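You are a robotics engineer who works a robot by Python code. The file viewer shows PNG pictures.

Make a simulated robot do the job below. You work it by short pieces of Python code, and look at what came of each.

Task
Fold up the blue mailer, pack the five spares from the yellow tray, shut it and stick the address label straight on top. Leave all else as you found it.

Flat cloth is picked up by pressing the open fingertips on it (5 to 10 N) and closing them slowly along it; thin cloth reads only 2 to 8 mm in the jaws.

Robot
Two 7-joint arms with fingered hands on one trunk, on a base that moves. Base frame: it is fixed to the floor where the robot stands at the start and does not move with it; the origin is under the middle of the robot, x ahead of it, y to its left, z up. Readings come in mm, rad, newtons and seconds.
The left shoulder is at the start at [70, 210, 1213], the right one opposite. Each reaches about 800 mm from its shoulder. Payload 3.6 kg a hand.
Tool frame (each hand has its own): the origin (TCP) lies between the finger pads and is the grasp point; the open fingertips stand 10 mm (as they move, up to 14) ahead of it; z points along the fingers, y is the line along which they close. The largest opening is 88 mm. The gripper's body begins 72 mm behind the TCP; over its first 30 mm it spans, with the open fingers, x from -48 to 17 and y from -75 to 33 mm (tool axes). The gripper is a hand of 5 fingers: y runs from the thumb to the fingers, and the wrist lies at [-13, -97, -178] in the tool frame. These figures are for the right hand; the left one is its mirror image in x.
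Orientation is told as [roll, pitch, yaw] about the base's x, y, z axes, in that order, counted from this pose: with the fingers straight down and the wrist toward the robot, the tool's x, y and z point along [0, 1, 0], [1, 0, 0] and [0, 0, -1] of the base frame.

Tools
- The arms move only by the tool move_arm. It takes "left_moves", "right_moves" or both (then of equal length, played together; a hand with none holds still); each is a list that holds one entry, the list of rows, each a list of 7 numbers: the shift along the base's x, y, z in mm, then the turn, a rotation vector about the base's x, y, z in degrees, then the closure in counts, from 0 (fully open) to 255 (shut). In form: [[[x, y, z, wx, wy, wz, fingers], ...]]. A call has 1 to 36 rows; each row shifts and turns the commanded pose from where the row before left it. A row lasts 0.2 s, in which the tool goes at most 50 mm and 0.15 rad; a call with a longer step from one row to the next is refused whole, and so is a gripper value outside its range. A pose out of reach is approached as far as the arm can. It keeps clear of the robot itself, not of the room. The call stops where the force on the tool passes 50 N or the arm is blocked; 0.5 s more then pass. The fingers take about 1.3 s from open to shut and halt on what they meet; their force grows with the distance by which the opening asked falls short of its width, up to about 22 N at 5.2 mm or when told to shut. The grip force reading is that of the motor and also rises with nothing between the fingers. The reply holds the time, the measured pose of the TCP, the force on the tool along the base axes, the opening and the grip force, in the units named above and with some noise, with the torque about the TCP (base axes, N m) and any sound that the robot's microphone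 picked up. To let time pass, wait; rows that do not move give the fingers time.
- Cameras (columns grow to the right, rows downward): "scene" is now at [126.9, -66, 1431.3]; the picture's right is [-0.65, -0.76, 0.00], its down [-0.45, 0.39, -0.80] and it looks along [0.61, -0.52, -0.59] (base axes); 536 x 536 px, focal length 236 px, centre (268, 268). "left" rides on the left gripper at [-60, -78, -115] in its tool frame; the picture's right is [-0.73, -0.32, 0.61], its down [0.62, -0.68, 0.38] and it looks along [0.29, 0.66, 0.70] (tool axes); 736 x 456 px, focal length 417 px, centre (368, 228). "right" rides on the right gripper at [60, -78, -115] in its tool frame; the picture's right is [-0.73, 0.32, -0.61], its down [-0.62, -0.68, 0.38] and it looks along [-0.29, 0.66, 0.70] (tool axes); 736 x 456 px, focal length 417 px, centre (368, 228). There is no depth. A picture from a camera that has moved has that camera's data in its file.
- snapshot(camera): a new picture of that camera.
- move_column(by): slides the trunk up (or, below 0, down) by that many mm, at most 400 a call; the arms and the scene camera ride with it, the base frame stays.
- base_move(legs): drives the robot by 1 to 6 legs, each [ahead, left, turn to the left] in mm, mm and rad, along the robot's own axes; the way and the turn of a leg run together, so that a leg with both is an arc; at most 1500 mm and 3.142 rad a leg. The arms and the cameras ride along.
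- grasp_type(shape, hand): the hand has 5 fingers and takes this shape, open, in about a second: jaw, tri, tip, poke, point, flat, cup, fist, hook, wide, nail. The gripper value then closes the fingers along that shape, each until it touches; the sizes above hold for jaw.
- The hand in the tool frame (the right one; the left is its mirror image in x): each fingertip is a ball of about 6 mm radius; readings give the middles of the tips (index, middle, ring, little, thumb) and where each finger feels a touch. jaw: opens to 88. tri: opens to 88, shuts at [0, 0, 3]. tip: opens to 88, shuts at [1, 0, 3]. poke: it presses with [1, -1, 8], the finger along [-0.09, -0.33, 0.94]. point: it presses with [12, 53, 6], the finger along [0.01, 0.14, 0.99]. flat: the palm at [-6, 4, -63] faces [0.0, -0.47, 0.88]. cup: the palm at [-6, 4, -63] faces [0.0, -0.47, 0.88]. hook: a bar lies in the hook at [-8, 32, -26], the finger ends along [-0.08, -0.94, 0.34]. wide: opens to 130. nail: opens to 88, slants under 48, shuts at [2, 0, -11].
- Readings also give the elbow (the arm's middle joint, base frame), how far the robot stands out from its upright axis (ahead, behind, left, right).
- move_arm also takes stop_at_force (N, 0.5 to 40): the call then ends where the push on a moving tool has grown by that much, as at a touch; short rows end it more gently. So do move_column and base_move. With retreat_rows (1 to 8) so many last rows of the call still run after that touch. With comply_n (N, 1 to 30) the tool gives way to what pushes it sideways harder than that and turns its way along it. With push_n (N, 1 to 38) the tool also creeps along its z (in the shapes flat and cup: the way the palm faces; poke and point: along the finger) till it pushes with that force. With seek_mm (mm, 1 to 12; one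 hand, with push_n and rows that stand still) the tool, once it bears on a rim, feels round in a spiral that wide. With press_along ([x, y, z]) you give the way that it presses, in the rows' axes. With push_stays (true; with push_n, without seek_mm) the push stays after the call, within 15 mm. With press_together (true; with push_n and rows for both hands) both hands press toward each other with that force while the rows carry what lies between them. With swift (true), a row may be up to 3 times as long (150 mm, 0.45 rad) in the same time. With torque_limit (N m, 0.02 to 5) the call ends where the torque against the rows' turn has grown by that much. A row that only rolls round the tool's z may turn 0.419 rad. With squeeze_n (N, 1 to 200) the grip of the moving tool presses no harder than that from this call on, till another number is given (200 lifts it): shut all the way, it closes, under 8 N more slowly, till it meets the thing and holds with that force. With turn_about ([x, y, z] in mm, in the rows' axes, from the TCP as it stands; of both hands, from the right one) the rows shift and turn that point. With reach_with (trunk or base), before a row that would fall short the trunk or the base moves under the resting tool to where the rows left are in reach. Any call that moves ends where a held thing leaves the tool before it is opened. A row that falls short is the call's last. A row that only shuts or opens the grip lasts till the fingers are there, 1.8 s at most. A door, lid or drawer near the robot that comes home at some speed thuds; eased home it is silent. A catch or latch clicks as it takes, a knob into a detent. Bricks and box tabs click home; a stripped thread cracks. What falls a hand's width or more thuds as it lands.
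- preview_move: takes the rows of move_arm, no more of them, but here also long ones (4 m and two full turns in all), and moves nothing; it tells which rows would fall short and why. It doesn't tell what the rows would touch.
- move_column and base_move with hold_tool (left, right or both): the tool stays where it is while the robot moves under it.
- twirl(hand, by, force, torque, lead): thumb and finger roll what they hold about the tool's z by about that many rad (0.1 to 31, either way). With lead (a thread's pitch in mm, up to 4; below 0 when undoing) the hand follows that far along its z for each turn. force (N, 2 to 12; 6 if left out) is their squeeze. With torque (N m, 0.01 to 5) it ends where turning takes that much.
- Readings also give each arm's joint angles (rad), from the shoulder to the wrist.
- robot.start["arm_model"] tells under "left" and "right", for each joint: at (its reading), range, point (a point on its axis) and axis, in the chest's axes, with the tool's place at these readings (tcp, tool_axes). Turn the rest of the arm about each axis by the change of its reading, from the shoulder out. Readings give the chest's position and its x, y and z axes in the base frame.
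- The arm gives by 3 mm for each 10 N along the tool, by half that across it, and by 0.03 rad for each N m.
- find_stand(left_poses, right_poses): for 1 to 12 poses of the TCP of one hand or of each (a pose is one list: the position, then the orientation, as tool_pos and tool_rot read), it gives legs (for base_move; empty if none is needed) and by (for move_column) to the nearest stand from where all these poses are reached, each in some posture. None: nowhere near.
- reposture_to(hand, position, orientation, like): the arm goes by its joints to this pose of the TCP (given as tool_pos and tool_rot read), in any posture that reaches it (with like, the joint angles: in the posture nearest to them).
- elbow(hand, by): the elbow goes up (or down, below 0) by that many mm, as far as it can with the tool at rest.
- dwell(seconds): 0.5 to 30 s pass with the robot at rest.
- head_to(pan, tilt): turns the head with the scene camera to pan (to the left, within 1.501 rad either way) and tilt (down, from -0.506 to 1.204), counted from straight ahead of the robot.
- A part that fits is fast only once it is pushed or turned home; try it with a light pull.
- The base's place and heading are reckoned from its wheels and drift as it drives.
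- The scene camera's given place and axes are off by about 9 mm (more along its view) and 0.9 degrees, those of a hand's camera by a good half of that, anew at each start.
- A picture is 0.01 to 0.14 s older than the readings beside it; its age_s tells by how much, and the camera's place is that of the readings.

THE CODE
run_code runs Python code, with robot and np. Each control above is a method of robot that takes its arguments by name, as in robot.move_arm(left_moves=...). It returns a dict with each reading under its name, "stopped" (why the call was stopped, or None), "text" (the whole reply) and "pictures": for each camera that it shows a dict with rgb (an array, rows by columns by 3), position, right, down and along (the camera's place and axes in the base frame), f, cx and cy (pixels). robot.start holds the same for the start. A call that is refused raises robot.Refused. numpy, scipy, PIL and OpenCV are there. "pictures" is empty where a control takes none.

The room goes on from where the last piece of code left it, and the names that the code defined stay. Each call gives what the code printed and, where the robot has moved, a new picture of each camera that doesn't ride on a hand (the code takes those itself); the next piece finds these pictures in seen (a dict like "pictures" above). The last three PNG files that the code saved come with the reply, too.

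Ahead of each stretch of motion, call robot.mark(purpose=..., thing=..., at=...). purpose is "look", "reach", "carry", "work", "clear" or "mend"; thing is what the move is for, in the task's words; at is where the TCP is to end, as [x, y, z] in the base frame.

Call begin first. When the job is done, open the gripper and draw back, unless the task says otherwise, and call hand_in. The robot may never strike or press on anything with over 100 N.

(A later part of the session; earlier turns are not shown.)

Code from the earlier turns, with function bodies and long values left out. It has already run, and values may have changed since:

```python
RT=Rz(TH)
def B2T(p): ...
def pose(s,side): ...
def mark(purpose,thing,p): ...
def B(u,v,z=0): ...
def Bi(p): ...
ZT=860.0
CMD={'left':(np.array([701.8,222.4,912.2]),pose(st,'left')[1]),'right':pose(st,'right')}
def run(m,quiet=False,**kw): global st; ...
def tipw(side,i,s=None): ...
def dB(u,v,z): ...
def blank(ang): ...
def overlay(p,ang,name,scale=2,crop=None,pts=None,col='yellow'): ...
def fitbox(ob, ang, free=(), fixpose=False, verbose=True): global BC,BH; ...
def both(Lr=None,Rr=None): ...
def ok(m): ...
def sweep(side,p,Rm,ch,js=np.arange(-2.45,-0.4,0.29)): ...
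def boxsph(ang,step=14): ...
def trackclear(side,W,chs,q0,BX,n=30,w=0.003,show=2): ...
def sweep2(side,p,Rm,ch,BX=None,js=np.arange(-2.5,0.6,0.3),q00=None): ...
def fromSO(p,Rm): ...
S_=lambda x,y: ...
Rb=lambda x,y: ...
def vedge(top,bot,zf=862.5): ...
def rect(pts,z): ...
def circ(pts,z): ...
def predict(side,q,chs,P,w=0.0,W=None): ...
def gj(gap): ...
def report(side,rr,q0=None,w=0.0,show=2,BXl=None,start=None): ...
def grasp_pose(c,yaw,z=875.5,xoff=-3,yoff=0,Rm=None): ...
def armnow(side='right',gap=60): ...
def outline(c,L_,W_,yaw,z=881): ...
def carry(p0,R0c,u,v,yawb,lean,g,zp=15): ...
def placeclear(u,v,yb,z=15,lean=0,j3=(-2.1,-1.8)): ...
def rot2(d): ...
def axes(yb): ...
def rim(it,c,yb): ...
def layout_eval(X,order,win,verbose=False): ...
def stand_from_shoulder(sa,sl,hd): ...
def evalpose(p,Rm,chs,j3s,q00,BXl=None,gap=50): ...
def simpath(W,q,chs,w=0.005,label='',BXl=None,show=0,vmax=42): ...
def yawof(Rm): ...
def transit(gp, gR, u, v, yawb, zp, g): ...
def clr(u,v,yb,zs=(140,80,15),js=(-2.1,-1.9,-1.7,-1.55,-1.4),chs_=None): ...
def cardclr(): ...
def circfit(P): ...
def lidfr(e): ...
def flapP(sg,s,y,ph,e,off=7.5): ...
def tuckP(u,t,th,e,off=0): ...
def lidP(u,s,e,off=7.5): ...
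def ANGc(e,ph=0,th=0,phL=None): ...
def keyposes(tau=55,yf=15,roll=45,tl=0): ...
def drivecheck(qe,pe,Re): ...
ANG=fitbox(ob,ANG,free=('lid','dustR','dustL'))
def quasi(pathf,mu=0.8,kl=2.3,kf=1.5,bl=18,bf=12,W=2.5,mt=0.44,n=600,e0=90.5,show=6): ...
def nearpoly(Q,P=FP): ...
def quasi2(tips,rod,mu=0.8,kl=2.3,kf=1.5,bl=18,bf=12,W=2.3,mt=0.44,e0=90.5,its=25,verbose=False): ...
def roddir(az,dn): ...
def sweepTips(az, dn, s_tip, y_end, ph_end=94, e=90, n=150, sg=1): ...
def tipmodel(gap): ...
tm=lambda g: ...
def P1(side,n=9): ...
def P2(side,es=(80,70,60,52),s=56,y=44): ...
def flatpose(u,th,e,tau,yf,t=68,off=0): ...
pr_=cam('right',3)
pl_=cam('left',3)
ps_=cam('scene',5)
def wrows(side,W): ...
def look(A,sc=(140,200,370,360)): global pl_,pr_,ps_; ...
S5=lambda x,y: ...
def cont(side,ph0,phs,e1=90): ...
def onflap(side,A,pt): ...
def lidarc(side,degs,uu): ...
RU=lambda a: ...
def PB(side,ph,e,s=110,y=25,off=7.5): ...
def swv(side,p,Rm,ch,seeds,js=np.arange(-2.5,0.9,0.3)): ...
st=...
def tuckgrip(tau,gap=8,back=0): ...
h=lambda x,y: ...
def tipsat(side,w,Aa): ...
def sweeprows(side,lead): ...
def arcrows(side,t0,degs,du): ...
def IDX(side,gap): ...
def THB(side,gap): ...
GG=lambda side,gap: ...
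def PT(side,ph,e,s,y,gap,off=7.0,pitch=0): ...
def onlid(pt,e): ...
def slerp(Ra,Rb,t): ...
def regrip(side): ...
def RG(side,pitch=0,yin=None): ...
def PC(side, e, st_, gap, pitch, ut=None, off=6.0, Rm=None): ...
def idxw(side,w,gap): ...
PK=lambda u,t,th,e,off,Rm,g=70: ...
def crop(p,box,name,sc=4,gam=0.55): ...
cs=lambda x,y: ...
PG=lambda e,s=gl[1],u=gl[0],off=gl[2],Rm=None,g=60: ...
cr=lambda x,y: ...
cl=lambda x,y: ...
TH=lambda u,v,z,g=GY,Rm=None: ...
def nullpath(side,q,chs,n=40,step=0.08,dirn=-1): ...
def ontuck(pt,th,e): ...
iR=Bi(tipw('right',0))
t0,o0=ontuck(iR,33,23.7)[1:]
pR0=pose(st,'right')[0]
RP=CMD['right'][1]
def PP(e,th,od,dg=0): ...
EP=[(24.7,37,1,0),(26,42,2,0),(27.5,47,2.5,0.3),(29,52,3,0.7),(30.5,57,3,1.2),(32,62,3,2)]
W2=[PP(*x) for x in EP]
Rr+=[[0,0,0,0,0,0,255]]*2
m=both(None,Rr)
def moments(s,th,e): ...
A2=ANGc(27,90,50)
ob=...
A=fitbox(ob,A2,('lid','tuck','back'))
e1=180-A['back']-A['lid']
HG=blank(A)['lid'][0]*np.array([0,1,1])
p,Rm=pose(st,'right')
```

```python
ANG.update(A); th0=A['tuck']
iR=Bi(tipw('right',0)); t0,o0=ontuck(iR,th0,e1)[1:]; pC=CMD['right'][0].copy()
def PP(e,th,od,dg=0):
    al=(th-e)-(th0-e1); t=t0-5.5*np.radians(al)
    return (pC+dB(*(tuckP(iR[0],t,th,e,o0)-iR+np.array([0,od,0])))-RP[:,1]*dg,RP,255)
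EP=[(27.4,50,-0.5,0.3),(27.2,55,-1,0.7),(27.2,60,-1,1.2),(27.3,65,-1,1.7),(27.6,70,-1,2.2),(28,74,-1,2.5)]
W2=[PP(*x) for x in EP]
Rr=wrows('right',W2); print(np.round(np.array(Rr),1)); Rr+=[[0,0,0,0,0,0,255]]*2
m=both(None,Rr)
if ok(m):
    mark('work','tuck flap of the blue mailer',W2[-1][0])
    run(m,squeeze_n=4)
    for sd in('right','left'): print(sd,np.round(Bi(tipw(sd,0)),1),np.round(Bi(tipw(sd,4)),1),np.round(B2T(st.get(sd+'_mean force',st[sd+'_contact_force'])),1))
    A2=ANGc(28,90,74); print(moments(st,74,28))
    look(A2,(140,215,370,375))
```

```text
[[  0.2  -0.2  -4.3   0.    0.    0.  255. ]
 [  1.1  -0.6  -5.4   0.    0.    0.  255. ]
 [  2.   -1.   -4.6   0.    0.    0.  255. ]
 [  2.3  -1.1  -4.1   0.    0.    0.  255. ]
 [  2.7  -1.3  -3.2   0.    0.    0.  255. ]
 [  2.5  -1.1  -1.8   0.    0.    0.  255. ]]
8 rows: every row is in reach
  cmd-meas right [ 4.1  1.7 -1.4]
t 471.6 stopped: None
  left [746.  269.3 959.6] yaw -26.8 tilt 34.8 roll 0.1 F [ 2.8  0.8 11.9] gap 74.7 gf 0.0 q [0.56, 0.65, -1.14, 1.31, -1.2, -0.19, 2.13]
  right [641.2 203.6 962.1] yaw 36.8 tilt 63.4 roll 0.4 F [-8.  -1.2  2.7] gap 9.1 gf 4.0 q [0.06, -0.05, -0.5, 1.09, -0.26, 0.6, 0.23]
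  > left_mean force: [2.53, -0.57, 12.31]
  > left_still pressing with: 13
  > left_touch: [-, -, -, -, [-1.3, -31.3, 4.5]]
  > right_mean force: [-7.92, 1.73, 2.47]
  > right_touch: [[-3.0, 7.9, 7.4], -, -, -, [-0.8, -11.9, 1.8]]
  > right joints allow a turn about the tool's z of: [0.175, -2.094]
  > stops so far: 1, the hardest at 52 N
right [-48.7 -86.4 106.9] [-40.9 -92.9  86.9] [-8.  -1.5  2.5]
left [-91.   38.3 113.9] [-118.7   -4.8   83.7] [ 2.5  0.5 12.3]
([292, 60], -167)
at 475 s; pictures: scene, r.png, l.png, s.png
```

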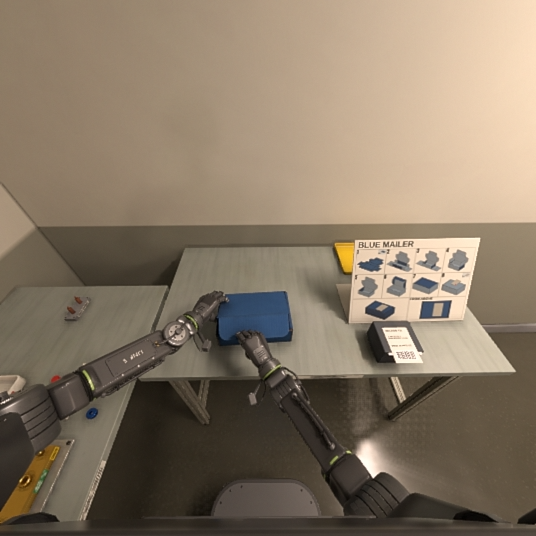

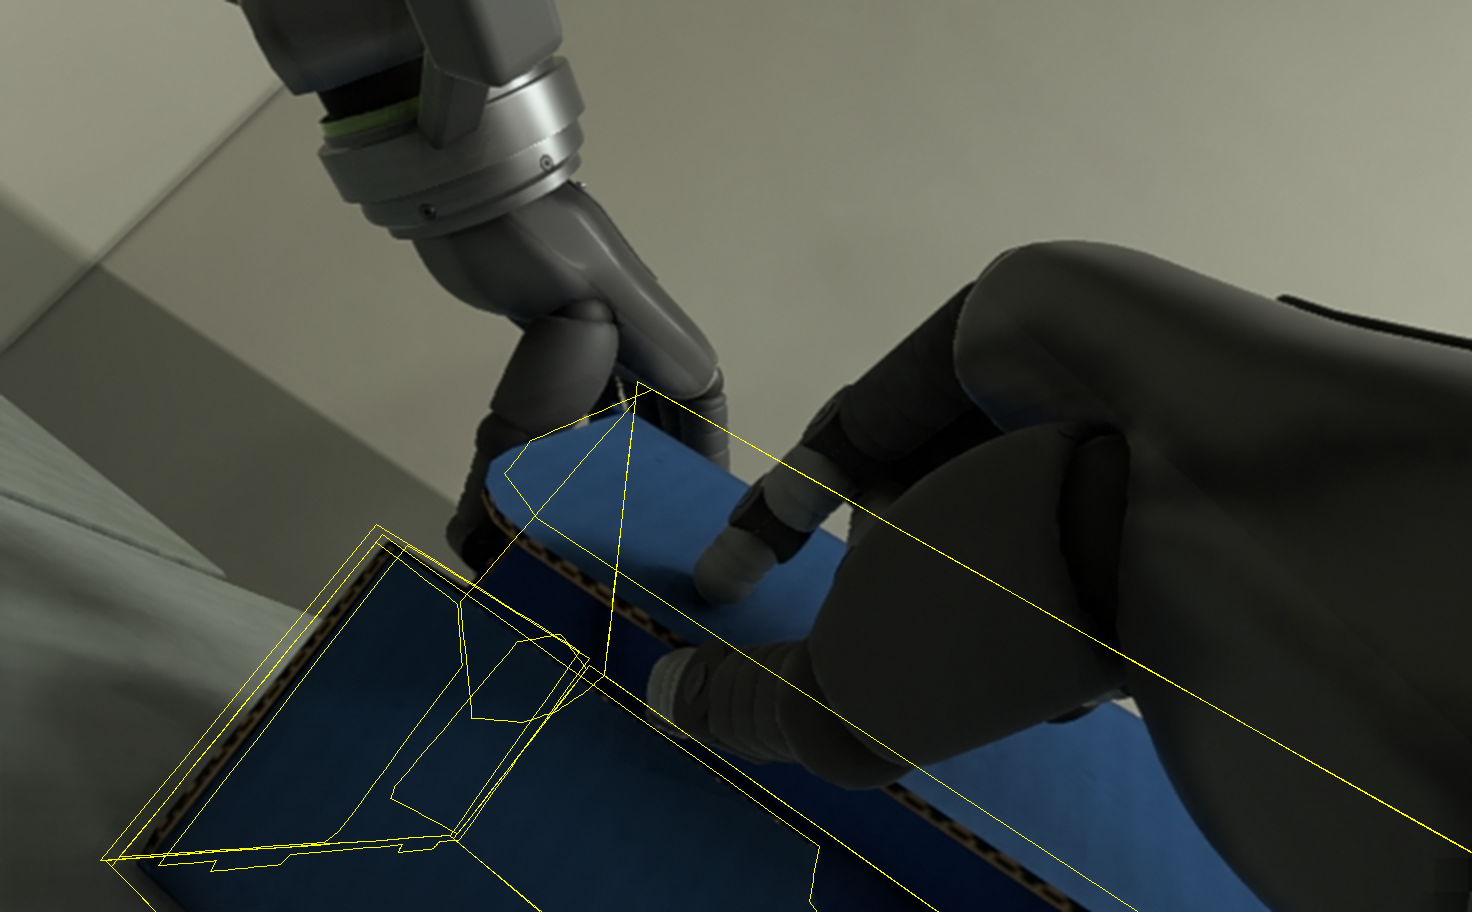

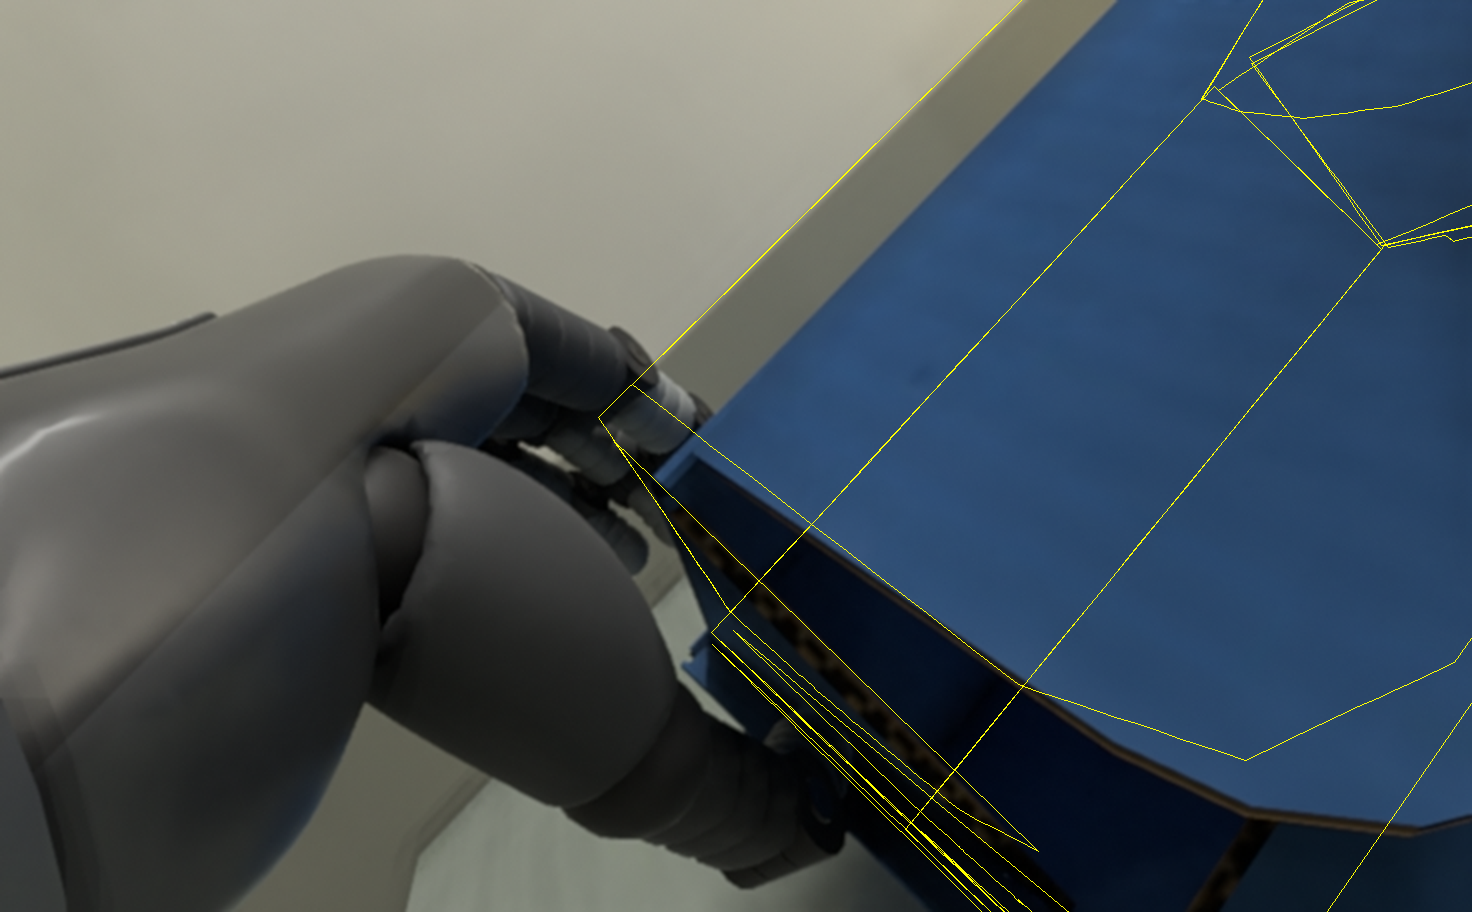

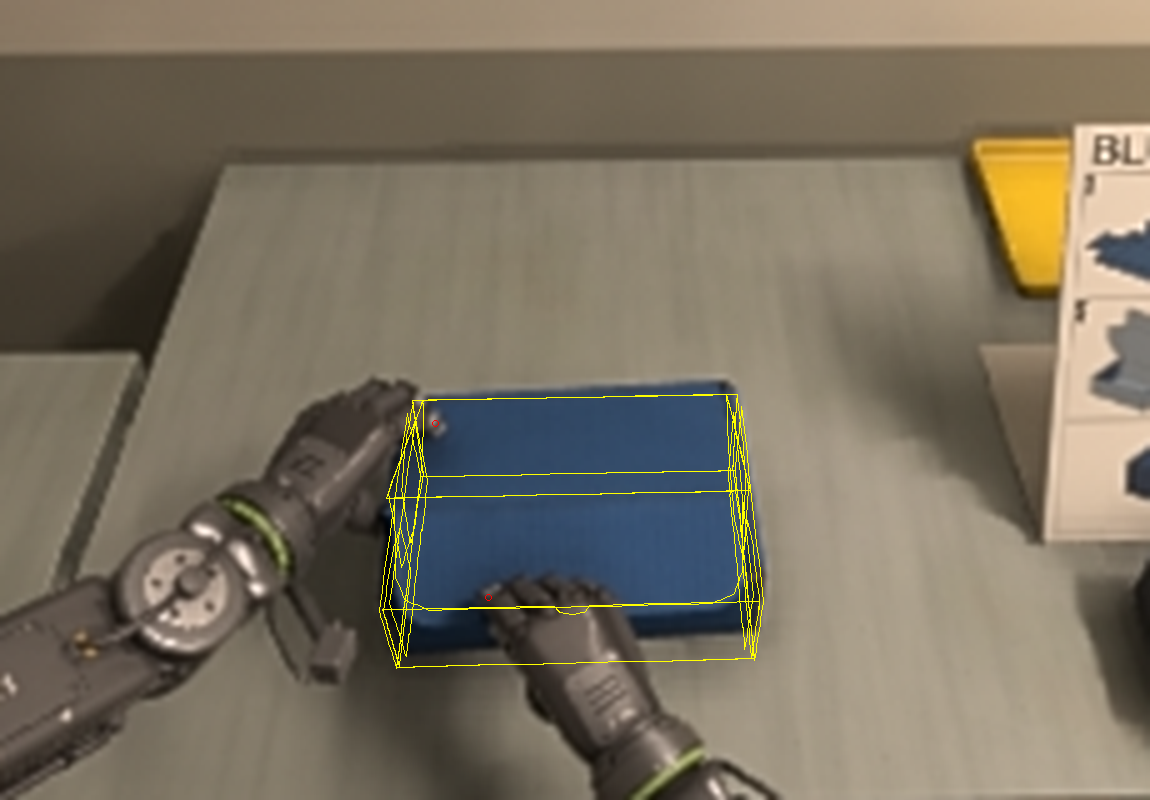

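```python
A2=ANGc(24,90,62)
ob=[(pr_,('front',8),h(391,544)),(pr_,('front',0),h(136,862)),(pr_,('tuck',6),h(486,490)),(pr_,('lid',3),h(618,410)),
    (pl_,('lid',3),h(657,484)),(pl_,('tuck',0),h(694,453)),(pl_,('tuck',7),h(1115,745)),(pl_,(-120,77,77),h(683,667)),(pl_,('back',3),h(694,650)),
    (ps_,('back',2),S5(735,381)),(ps_,('front',1),S5(754,633)),(ps_,('front',0),S5(394,654))]
A=fitbox(ob,A2,('lid','tuck','back')); e1=180-A['back']-A['lid']
HG=blank(A)['lid'][0]*np.array([0,1,1]); print(HG)
print('e',e1,moments(st,A['tuck'],e1),[np.round(ontuck(Bi(tipw('right',i)),A['tuck'],e1),1) for i in(0,4)],'crease',tuckP(0,0,0,e1),'edge',tuckP(0,69,A['tuck'],e1))
p,Rm=pose(st,'right'); print([np.round(ontuck(Bi(p+Rm@np.array(x)),A['tuck'],e1),1) for x in st['right_touch'] if x is not None],st['right_fingertips'], np.round(Bi(tipw('right',4)),1))
p,Rm=pose(st,'left'); print([np.round(Bi(p+Rm@np.array(x)),1) for x in st['left_touch'] if x is not None],np.round(onlid(Bi(tipw('left',0)),e1),1))
overlay(pr_,A,'r.png',2); crop(pl_,(270,170,560,456),'l.png',4,0.45); overlay(ps_,A,'s.png',8,(180,270,330,390))
```

```text
BC [743.2 164.5 860. ] BH 3.9 {'front': 90, 'back': 80.7, 'earBR': 90, 'earFR': 90, 'outR': 90, 'inR': 180, 'lid': 75.5, 'earBL': 90, 'earFL': 90, 'outL': 90, 'inL': 180, 'dustR': 90, 'dustL': 90, 'tuck': 64.5} res [ 3.  -0.2 -0.   2.8 -0.2 -0.  -2.3 -2.7  1.1  0.9 -1.3 -0.5 -0.1 -0.1  2.  -2.1 -2.2  0.1 -4.  -0.9 -1.7  0.9  3.1  2.2]
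[-0.  88.1 75. ]
e 23.799999999999997 ([220, 74], -170) [array([-50.3,  54.4,  10. ]), array([-42.8,  72.6,  -0.7])] crease [  0.  -47.3 134.7] edge [  0.  -99.6  89.7]
[array([-49.1,  50.3,   5.2]), array([-43.4,  70. ,   2. ])] [[1.4, 6.8, 2.9], [-7.0, -1.8, -46.7], [-21.5, -5.6, -52.6], [-31.2, -4.6, -57.8], [-1.2, -15.5, 3.1]] [ -42.8 -101.9   86.9]
[array([-115.1,  -10.5,   78. ])] [-86.3  67.4  12.8]
at 475 s; pictures: r.png, l.png, s.png
```

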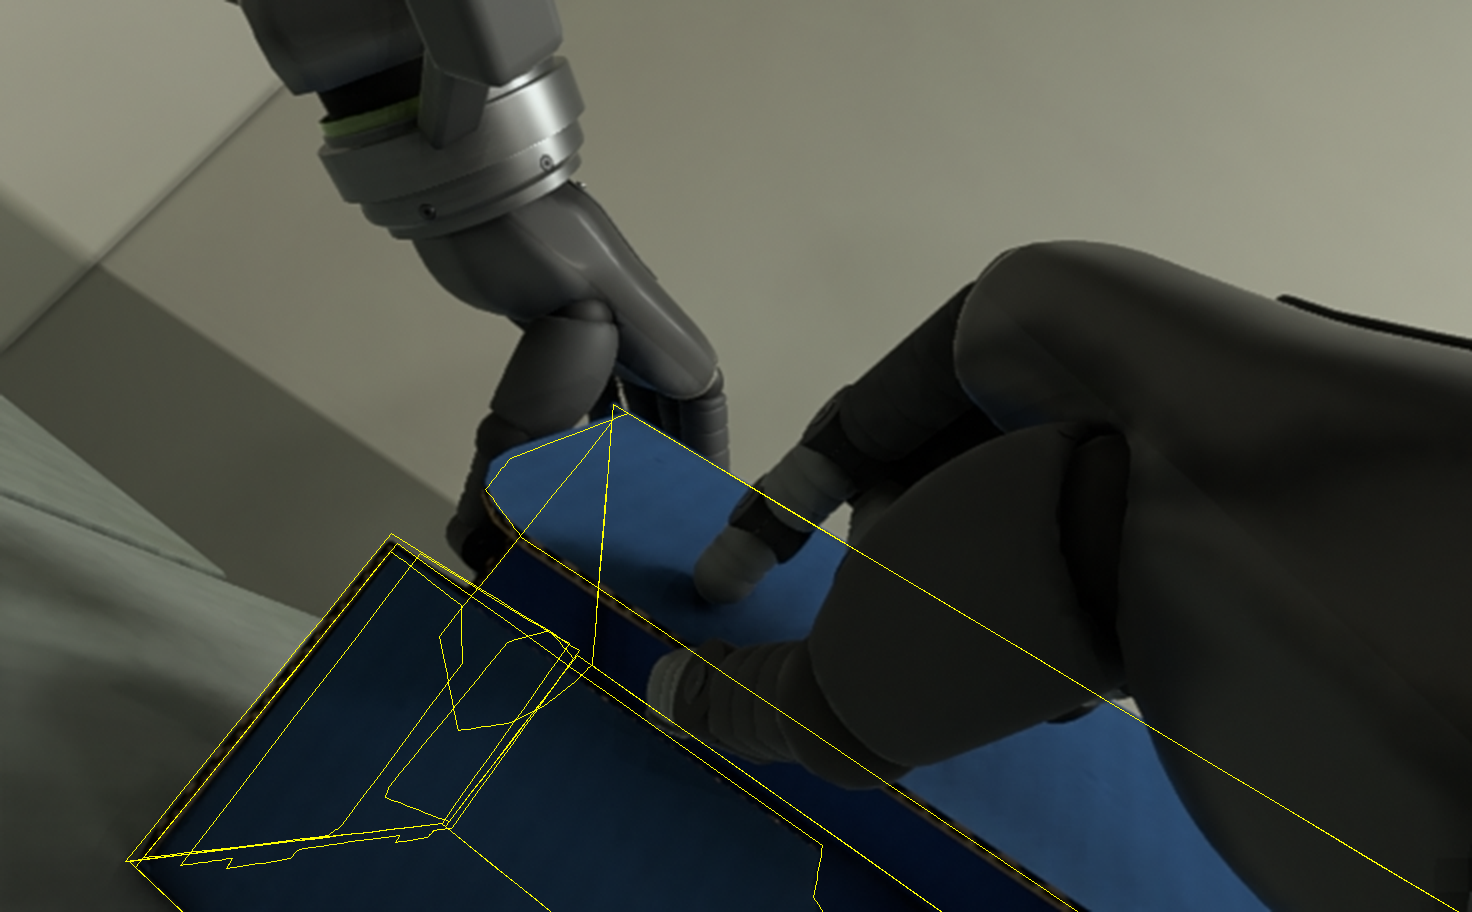

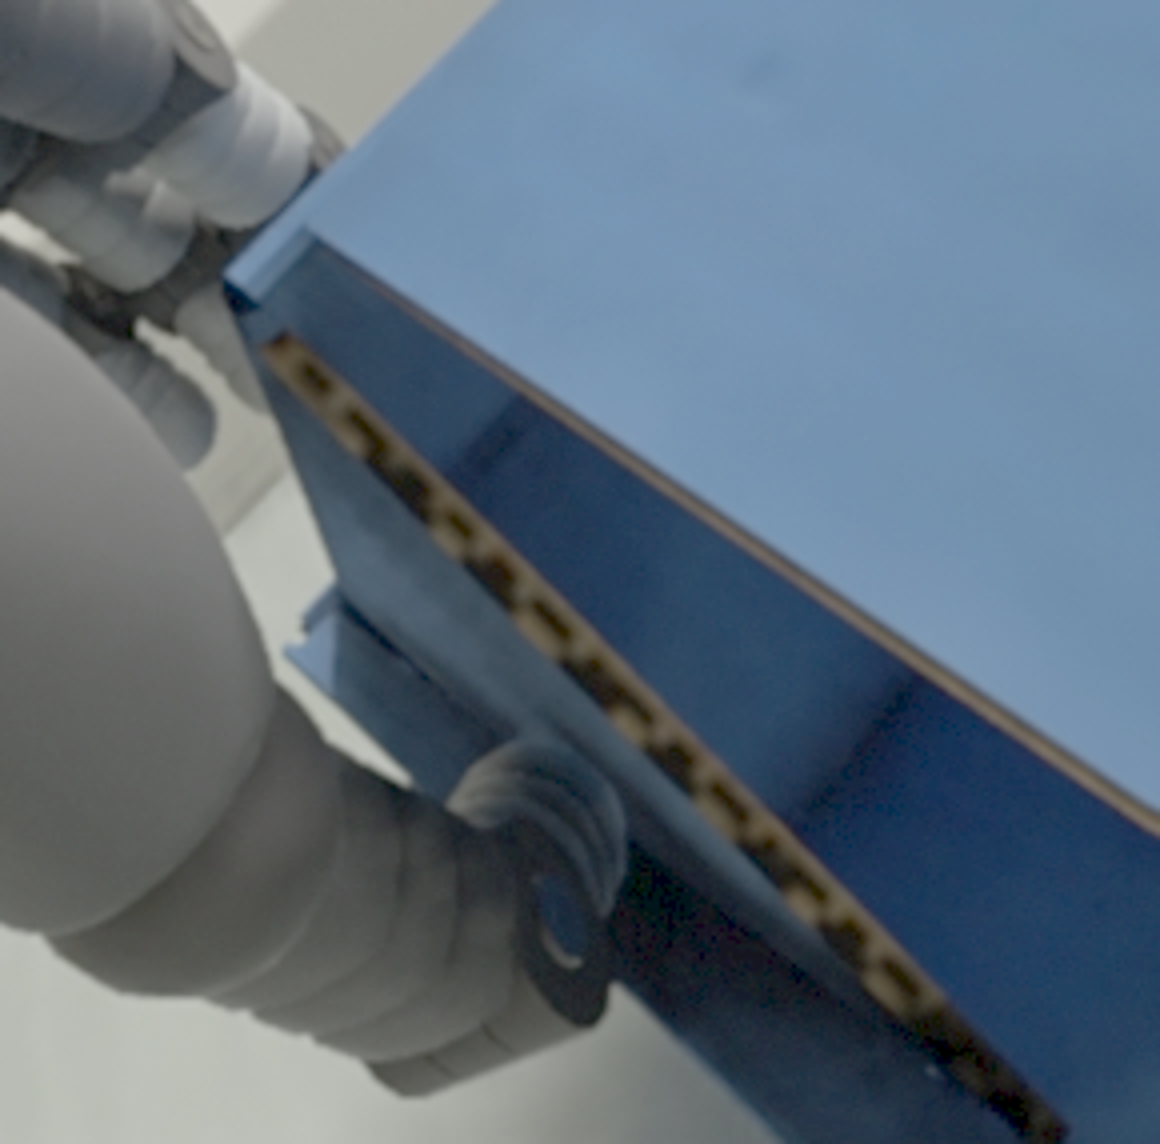

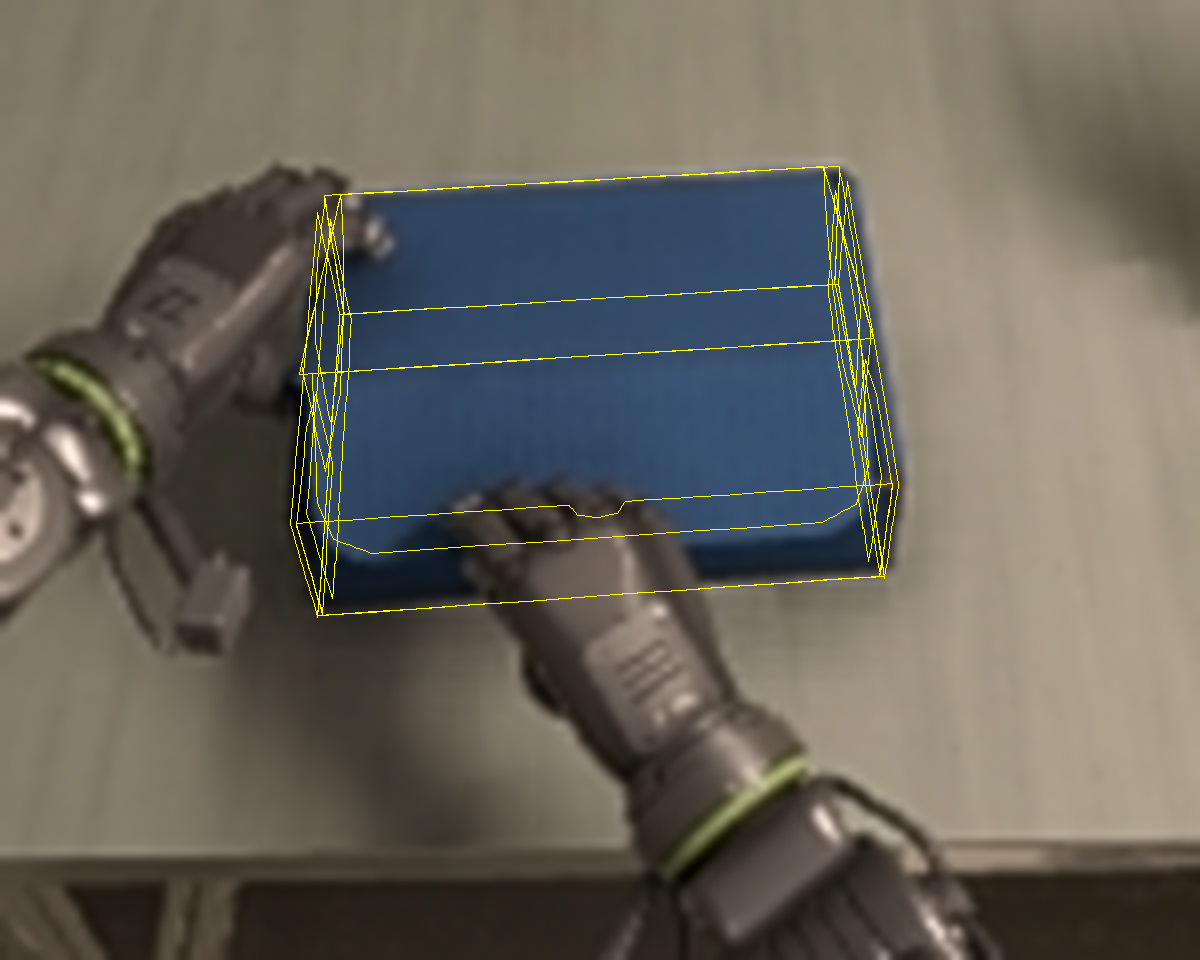

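```python
ANG.update(A); th0=61.0
iR=Bi(tipw('right',0)); t0,o0=ontuck(iR,th0,e1)[1:]; print(t0,o0); pC=CMD['right'][0].copy()
def PP(e,th,od,gap):
    al=(th-e)-(th0-e1); t=t0-5.5*np.radians(al)
    return (pC+dB(*(tuckP(iR[0],t,th,e,o0)-iR+np.array([0,od,0])))-RP[:,1]*(gap/2+4.8-8.0),RP,gj(gap))
EP=[(24,62,-1,13),(24.5,65,-2,16),(25.5,69,-3,16),(27,73,-3,16),(28.5,77,-3,16),(29.3,79.5,-3,16)]
W2=[PP(*x) for x in EP]
Rr=wrows('right',W2); print(np.round(np.array(Rr),1)); Rr+=[[0,0,0,0,0,0,Rr[-1][6]]]*2
m=both(None,Rr)
if ok(m):
    mark('work','tuck flap of the blue mailer',W2[-1][0])
    run(m,squeeze_n=4)
    for sd in('right','left'): print(sd,np.round(Bi(tipw(sd,0)),1),np.round(Bi(tipw(sd,4)),1),np.round(B2T(st.get(sd+'_mean force',st[sd+'_contact_force'])),1))
    A2=ANGc(29.3,90,79.5); print(moments(st,79.5,29.3),st['right_fingertips'])
    look(A2,(140,215,370,375))
```

```text
54.86683245809179 6.674814863201266
[[ -1.8  -0.2  -3.1   0.    0.    0.  217.3]
 [  0.3  -0.5  -2.    0.    0.    0.  208.6]
 [  1.8  -0.6   0.2   0.    0.    0.  208.6]
 [  3.2  -1.1   1.8   0.    0.    0.  208.6]
 [  3.3  -1.2   1.8   0.    0.    0.  208.6]
 [  2.1  -0.7   0.7   0.    0.    0.  208.6]]
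8 rows: every row is in reach
  cmd-meas right [ 1.7  2.9 -1.4]
t 479.6 stopped: None
  left [746.2 269.4 959.4] yaw -26.8 tilt 34.8 roll 0.1 F [ 0.9  0.8 14.4] gap 74.7 gf 0.1 q [0.56, 0.65, -1.14, 1.31, -1.2, -0.19, 2.13]
  right [653.5 202.  961.4] yaw 36.8 tilt 63.1 roll 0.3 F [-5.4  0.1  1.7] gap 18.5 gf 3.7 q [0.11, -0.04, -0.54, 1.04, -0.18, 0.6, 0.19]
  > left_mean force: [1.74, -0.23, 13.53]
  > left_still pressing with: 13
  > left_touch: [-, -, -, -, [-0.9, -30.6, 4.5]]
  > right_mean force: [-5.42, 1.85, 1.31]
  > right_touch: [[-3.6, 12.5, 9.6], -, -, -, [-0.8, -12.2, 2.7]]
  > right joints allow a turn about the tool's z of: [0.349, -2.443]
  > stops so far: 1, the hardest at 52 N
right [-48.9 -80.5 111.9] [-42.  -91.6  84.6] [-5.7 -0.4  1.3]
left [-86.5  31.8 113.7] [-116.2   -9.9   83.5] [ 1.7  0.5 13.5]
([213, -32], -110) [[1.0, 13.1, 2.6], [-6.8, -4.1, -45.5], [-21.4, -4.6, -51.4], [-31.4, -6.1, -56.2], [1.2, -17.2, 3.3]]
at 483 s; pictures: scene, r.png, l.png, s.png
```

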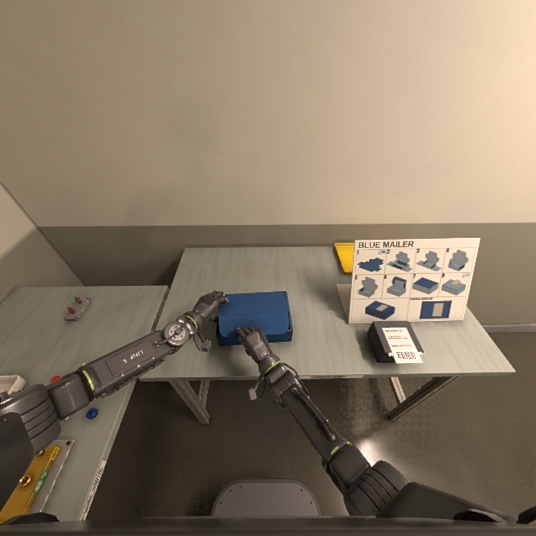

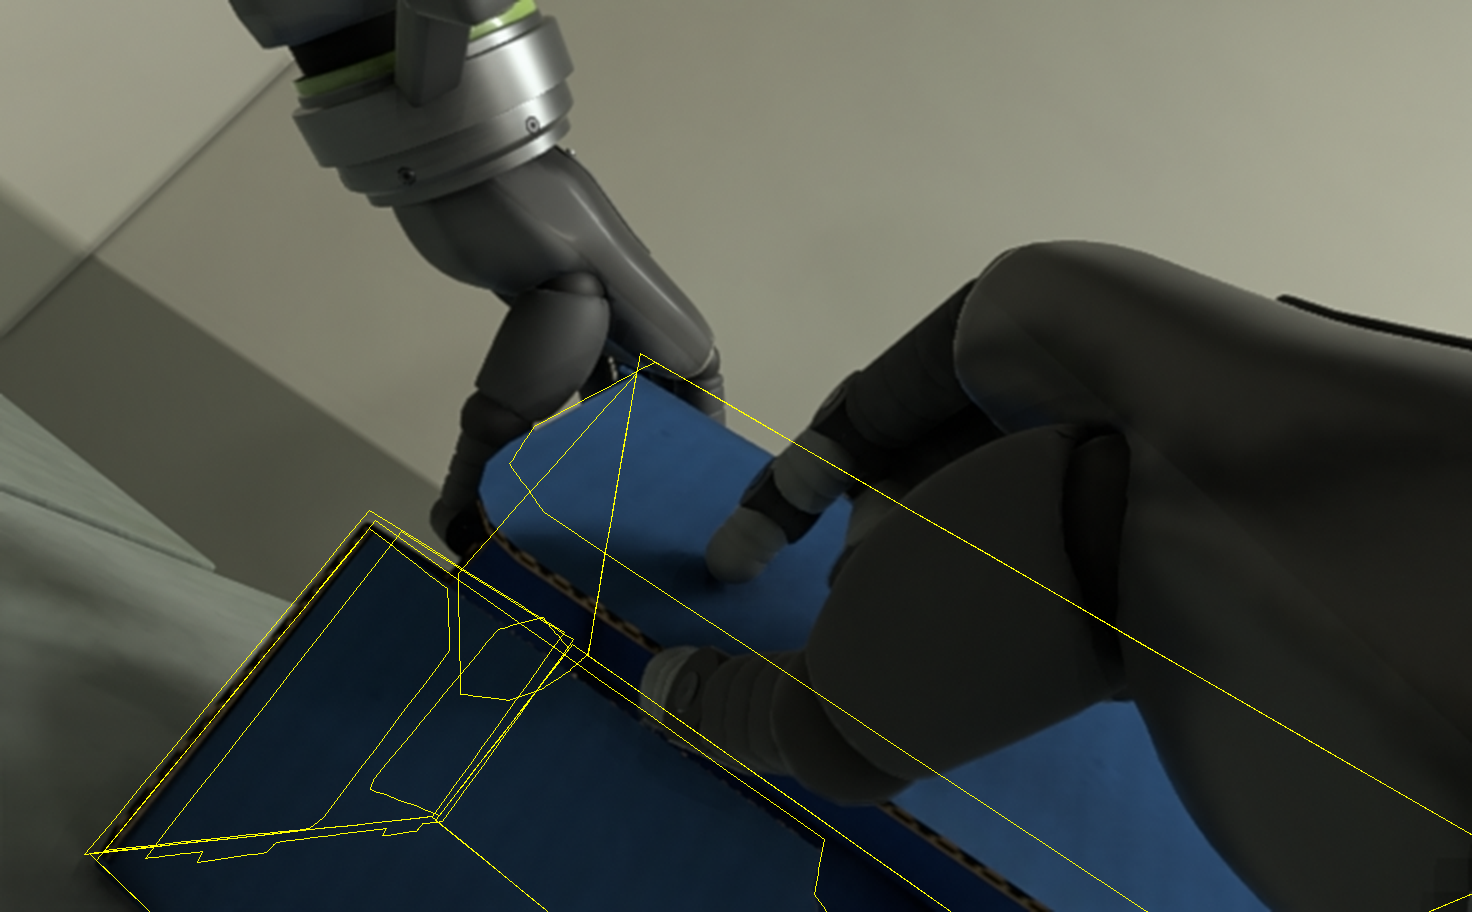

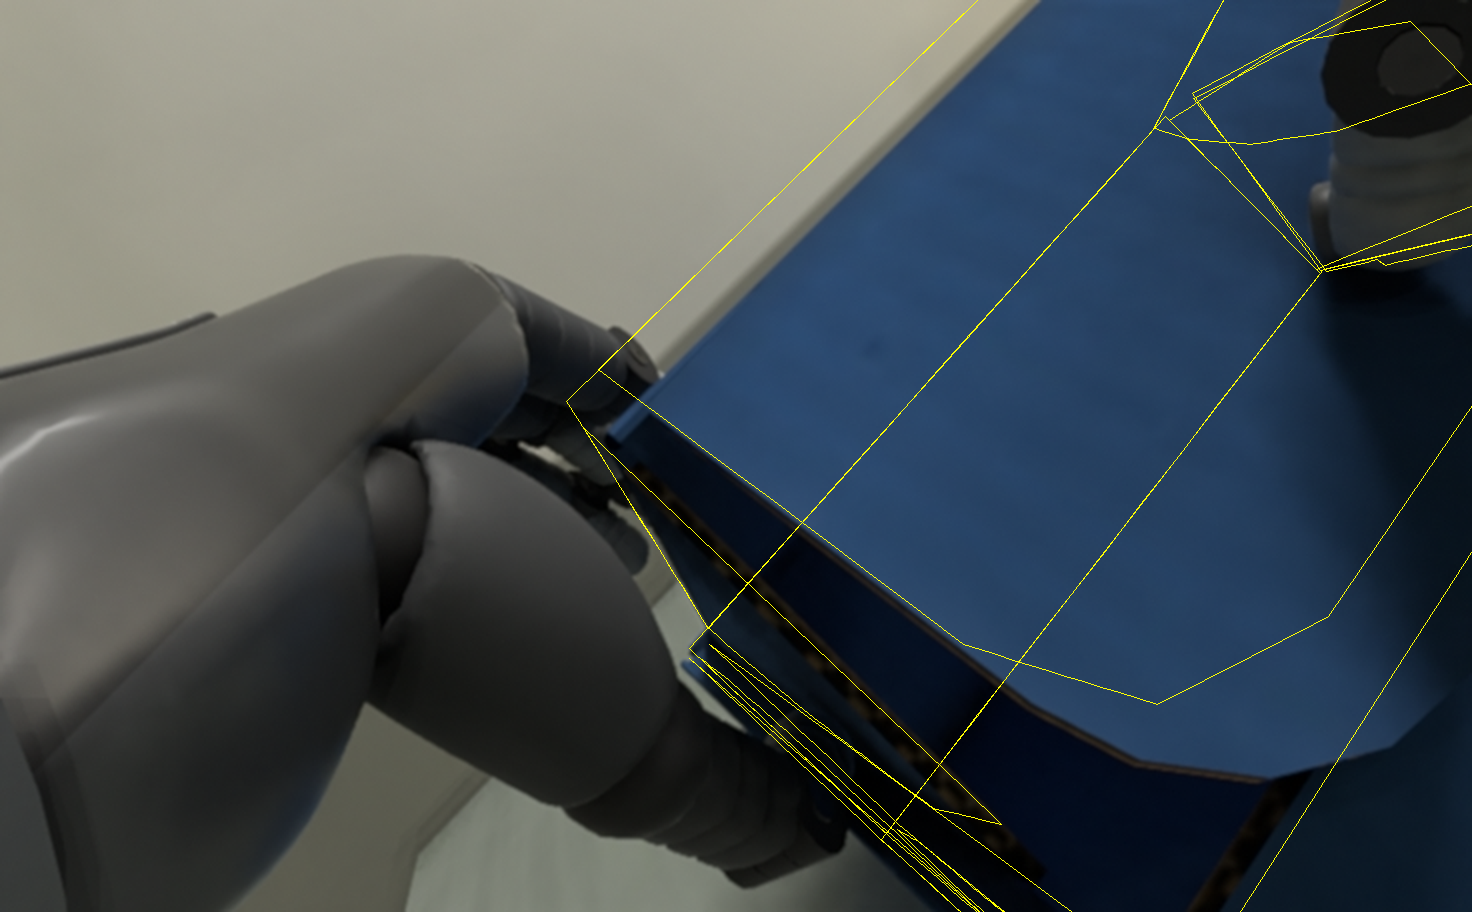

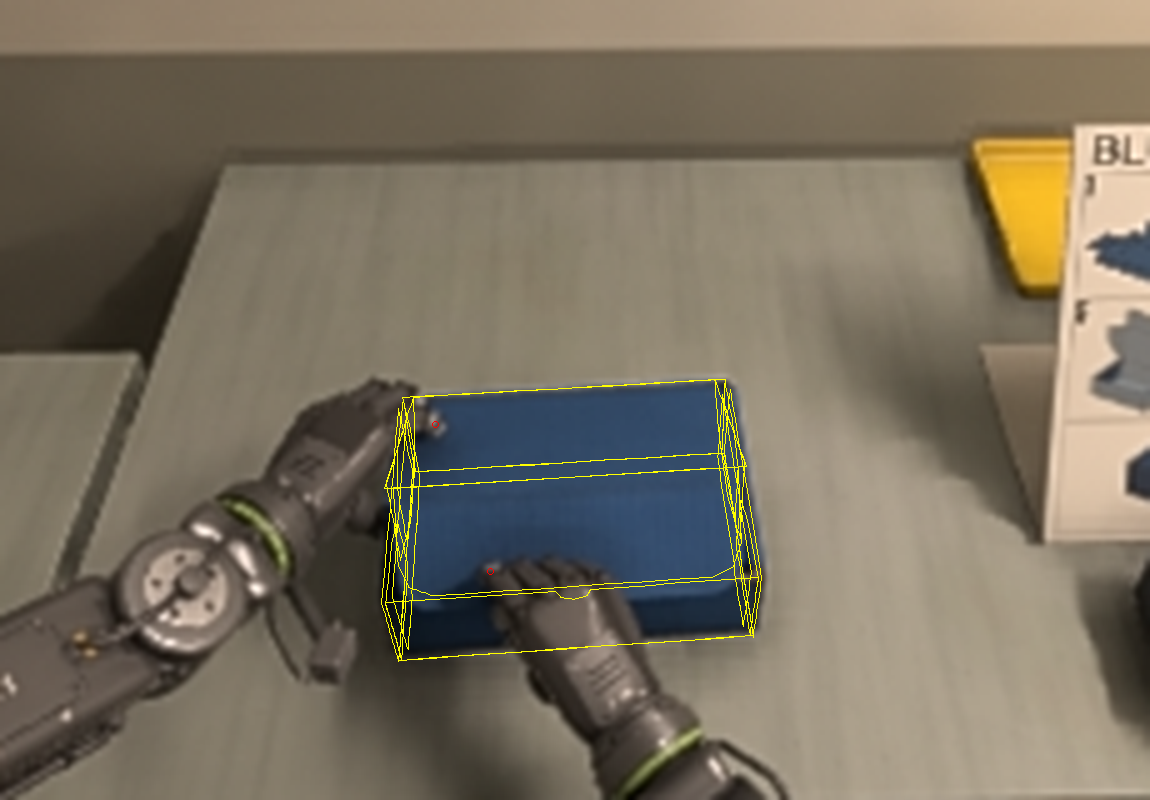

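```python
A2=ANGc(27,90,71)
ob=[(pr_,('front',8),h(369,523)),(pr_,('front',0),h(96,860)),(pr_,('tuck',6),h(479,492)),(pr_,('lid',3),h(620,366)),
    (pl_,('lid',3),h(611,438)),(pl_,('tuck',0),h(644,408)),(pl_,('tuck',7),h(1030,705)),(pl_,(-120,77,77),h(683,665)),
    (ps_,('back',2),S5(733,380)),(ps_,('front',1),S5(754,632)),(ps_,('front',0),S5(394,654))]
A=fitbox(ob,A2,('lid','tuck','back')); e1=180-A['back']-A['lid']
HG=blank(A)['lid'][0]*np.array([0,1,1]); print(HG)
print('e',e1,moments(st,A['tuck'],e1),[np.round(ontuck(Bi(tipw('right',i)),A['tuck'],e1),1) for i in(0,4)],'crease',tuckP(0,0,0,e1),'edge',tuckP(0,69,A['tuck'],e1))
p,Rm=pose(st,'right'); print([(np.round(ontuck(Bi(p+Rm@np.array(x)),A['tuck'],e1),1),np.round(Bi(p+Rm@np.array(x)),1)) for x in st['right_touch'] if x is not None], np.round(Bi(tipw('right',0)),1),np.round(Bi(tipw('right',4)),1))
print(np.round(onlid(Bi(tipw('left',0)),e1),1))
overlay(pr_,A,'r.png',2); crop(pl_,(436,0,736,456),'l.png',3,0.45); crop(pr_,(150,150,500,456),'s.png',4,0.45)
```

```text
BC [743.7 164.9 860. ] BH 4.3 {'front': 90, 'back': 80.7, 'earBR': 90, 'earFR': 90, 'outR': 90, 'inR': 180, 'lid': 72.7, 'earBL': 90, 'earFL': 90, 'outL': 90, 'inL': 180, 'dustR': 90, 'dustL': 90, 'tuck': 78.9} res [ 3.5 -1.2  0.2  0.4  2.3  0.1  1.8 -0.6 -0.3  1.4 -0.6  0.   0.4  0.4  0.9 -0.5 -3.7 -0.8 -1.6  0.9  3.2  2.5]
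[-0.  88.1 75. ]
e 26.599999999999994 ([174, -32], -111) [array([-49. ,  45.6,  11. ]), array([-42.1,  74.1,   3.1])] crease [  0.  -44.2 141.3] edge [  0.  -86.4  86.7]
[(array([-48.3,  44. ,   2.8]), array([-48.3, -73.3, 108.2])), (array([-41.3,  68.8,   4. ]), array([-41.3, -89.4,  89.3]))] [-49.  -80.8 111.9] [-42.1 -92.   84.6]
[-85.9  67.8   9.3]
at 483 s; pictures: r.png, l.png, s.png
```

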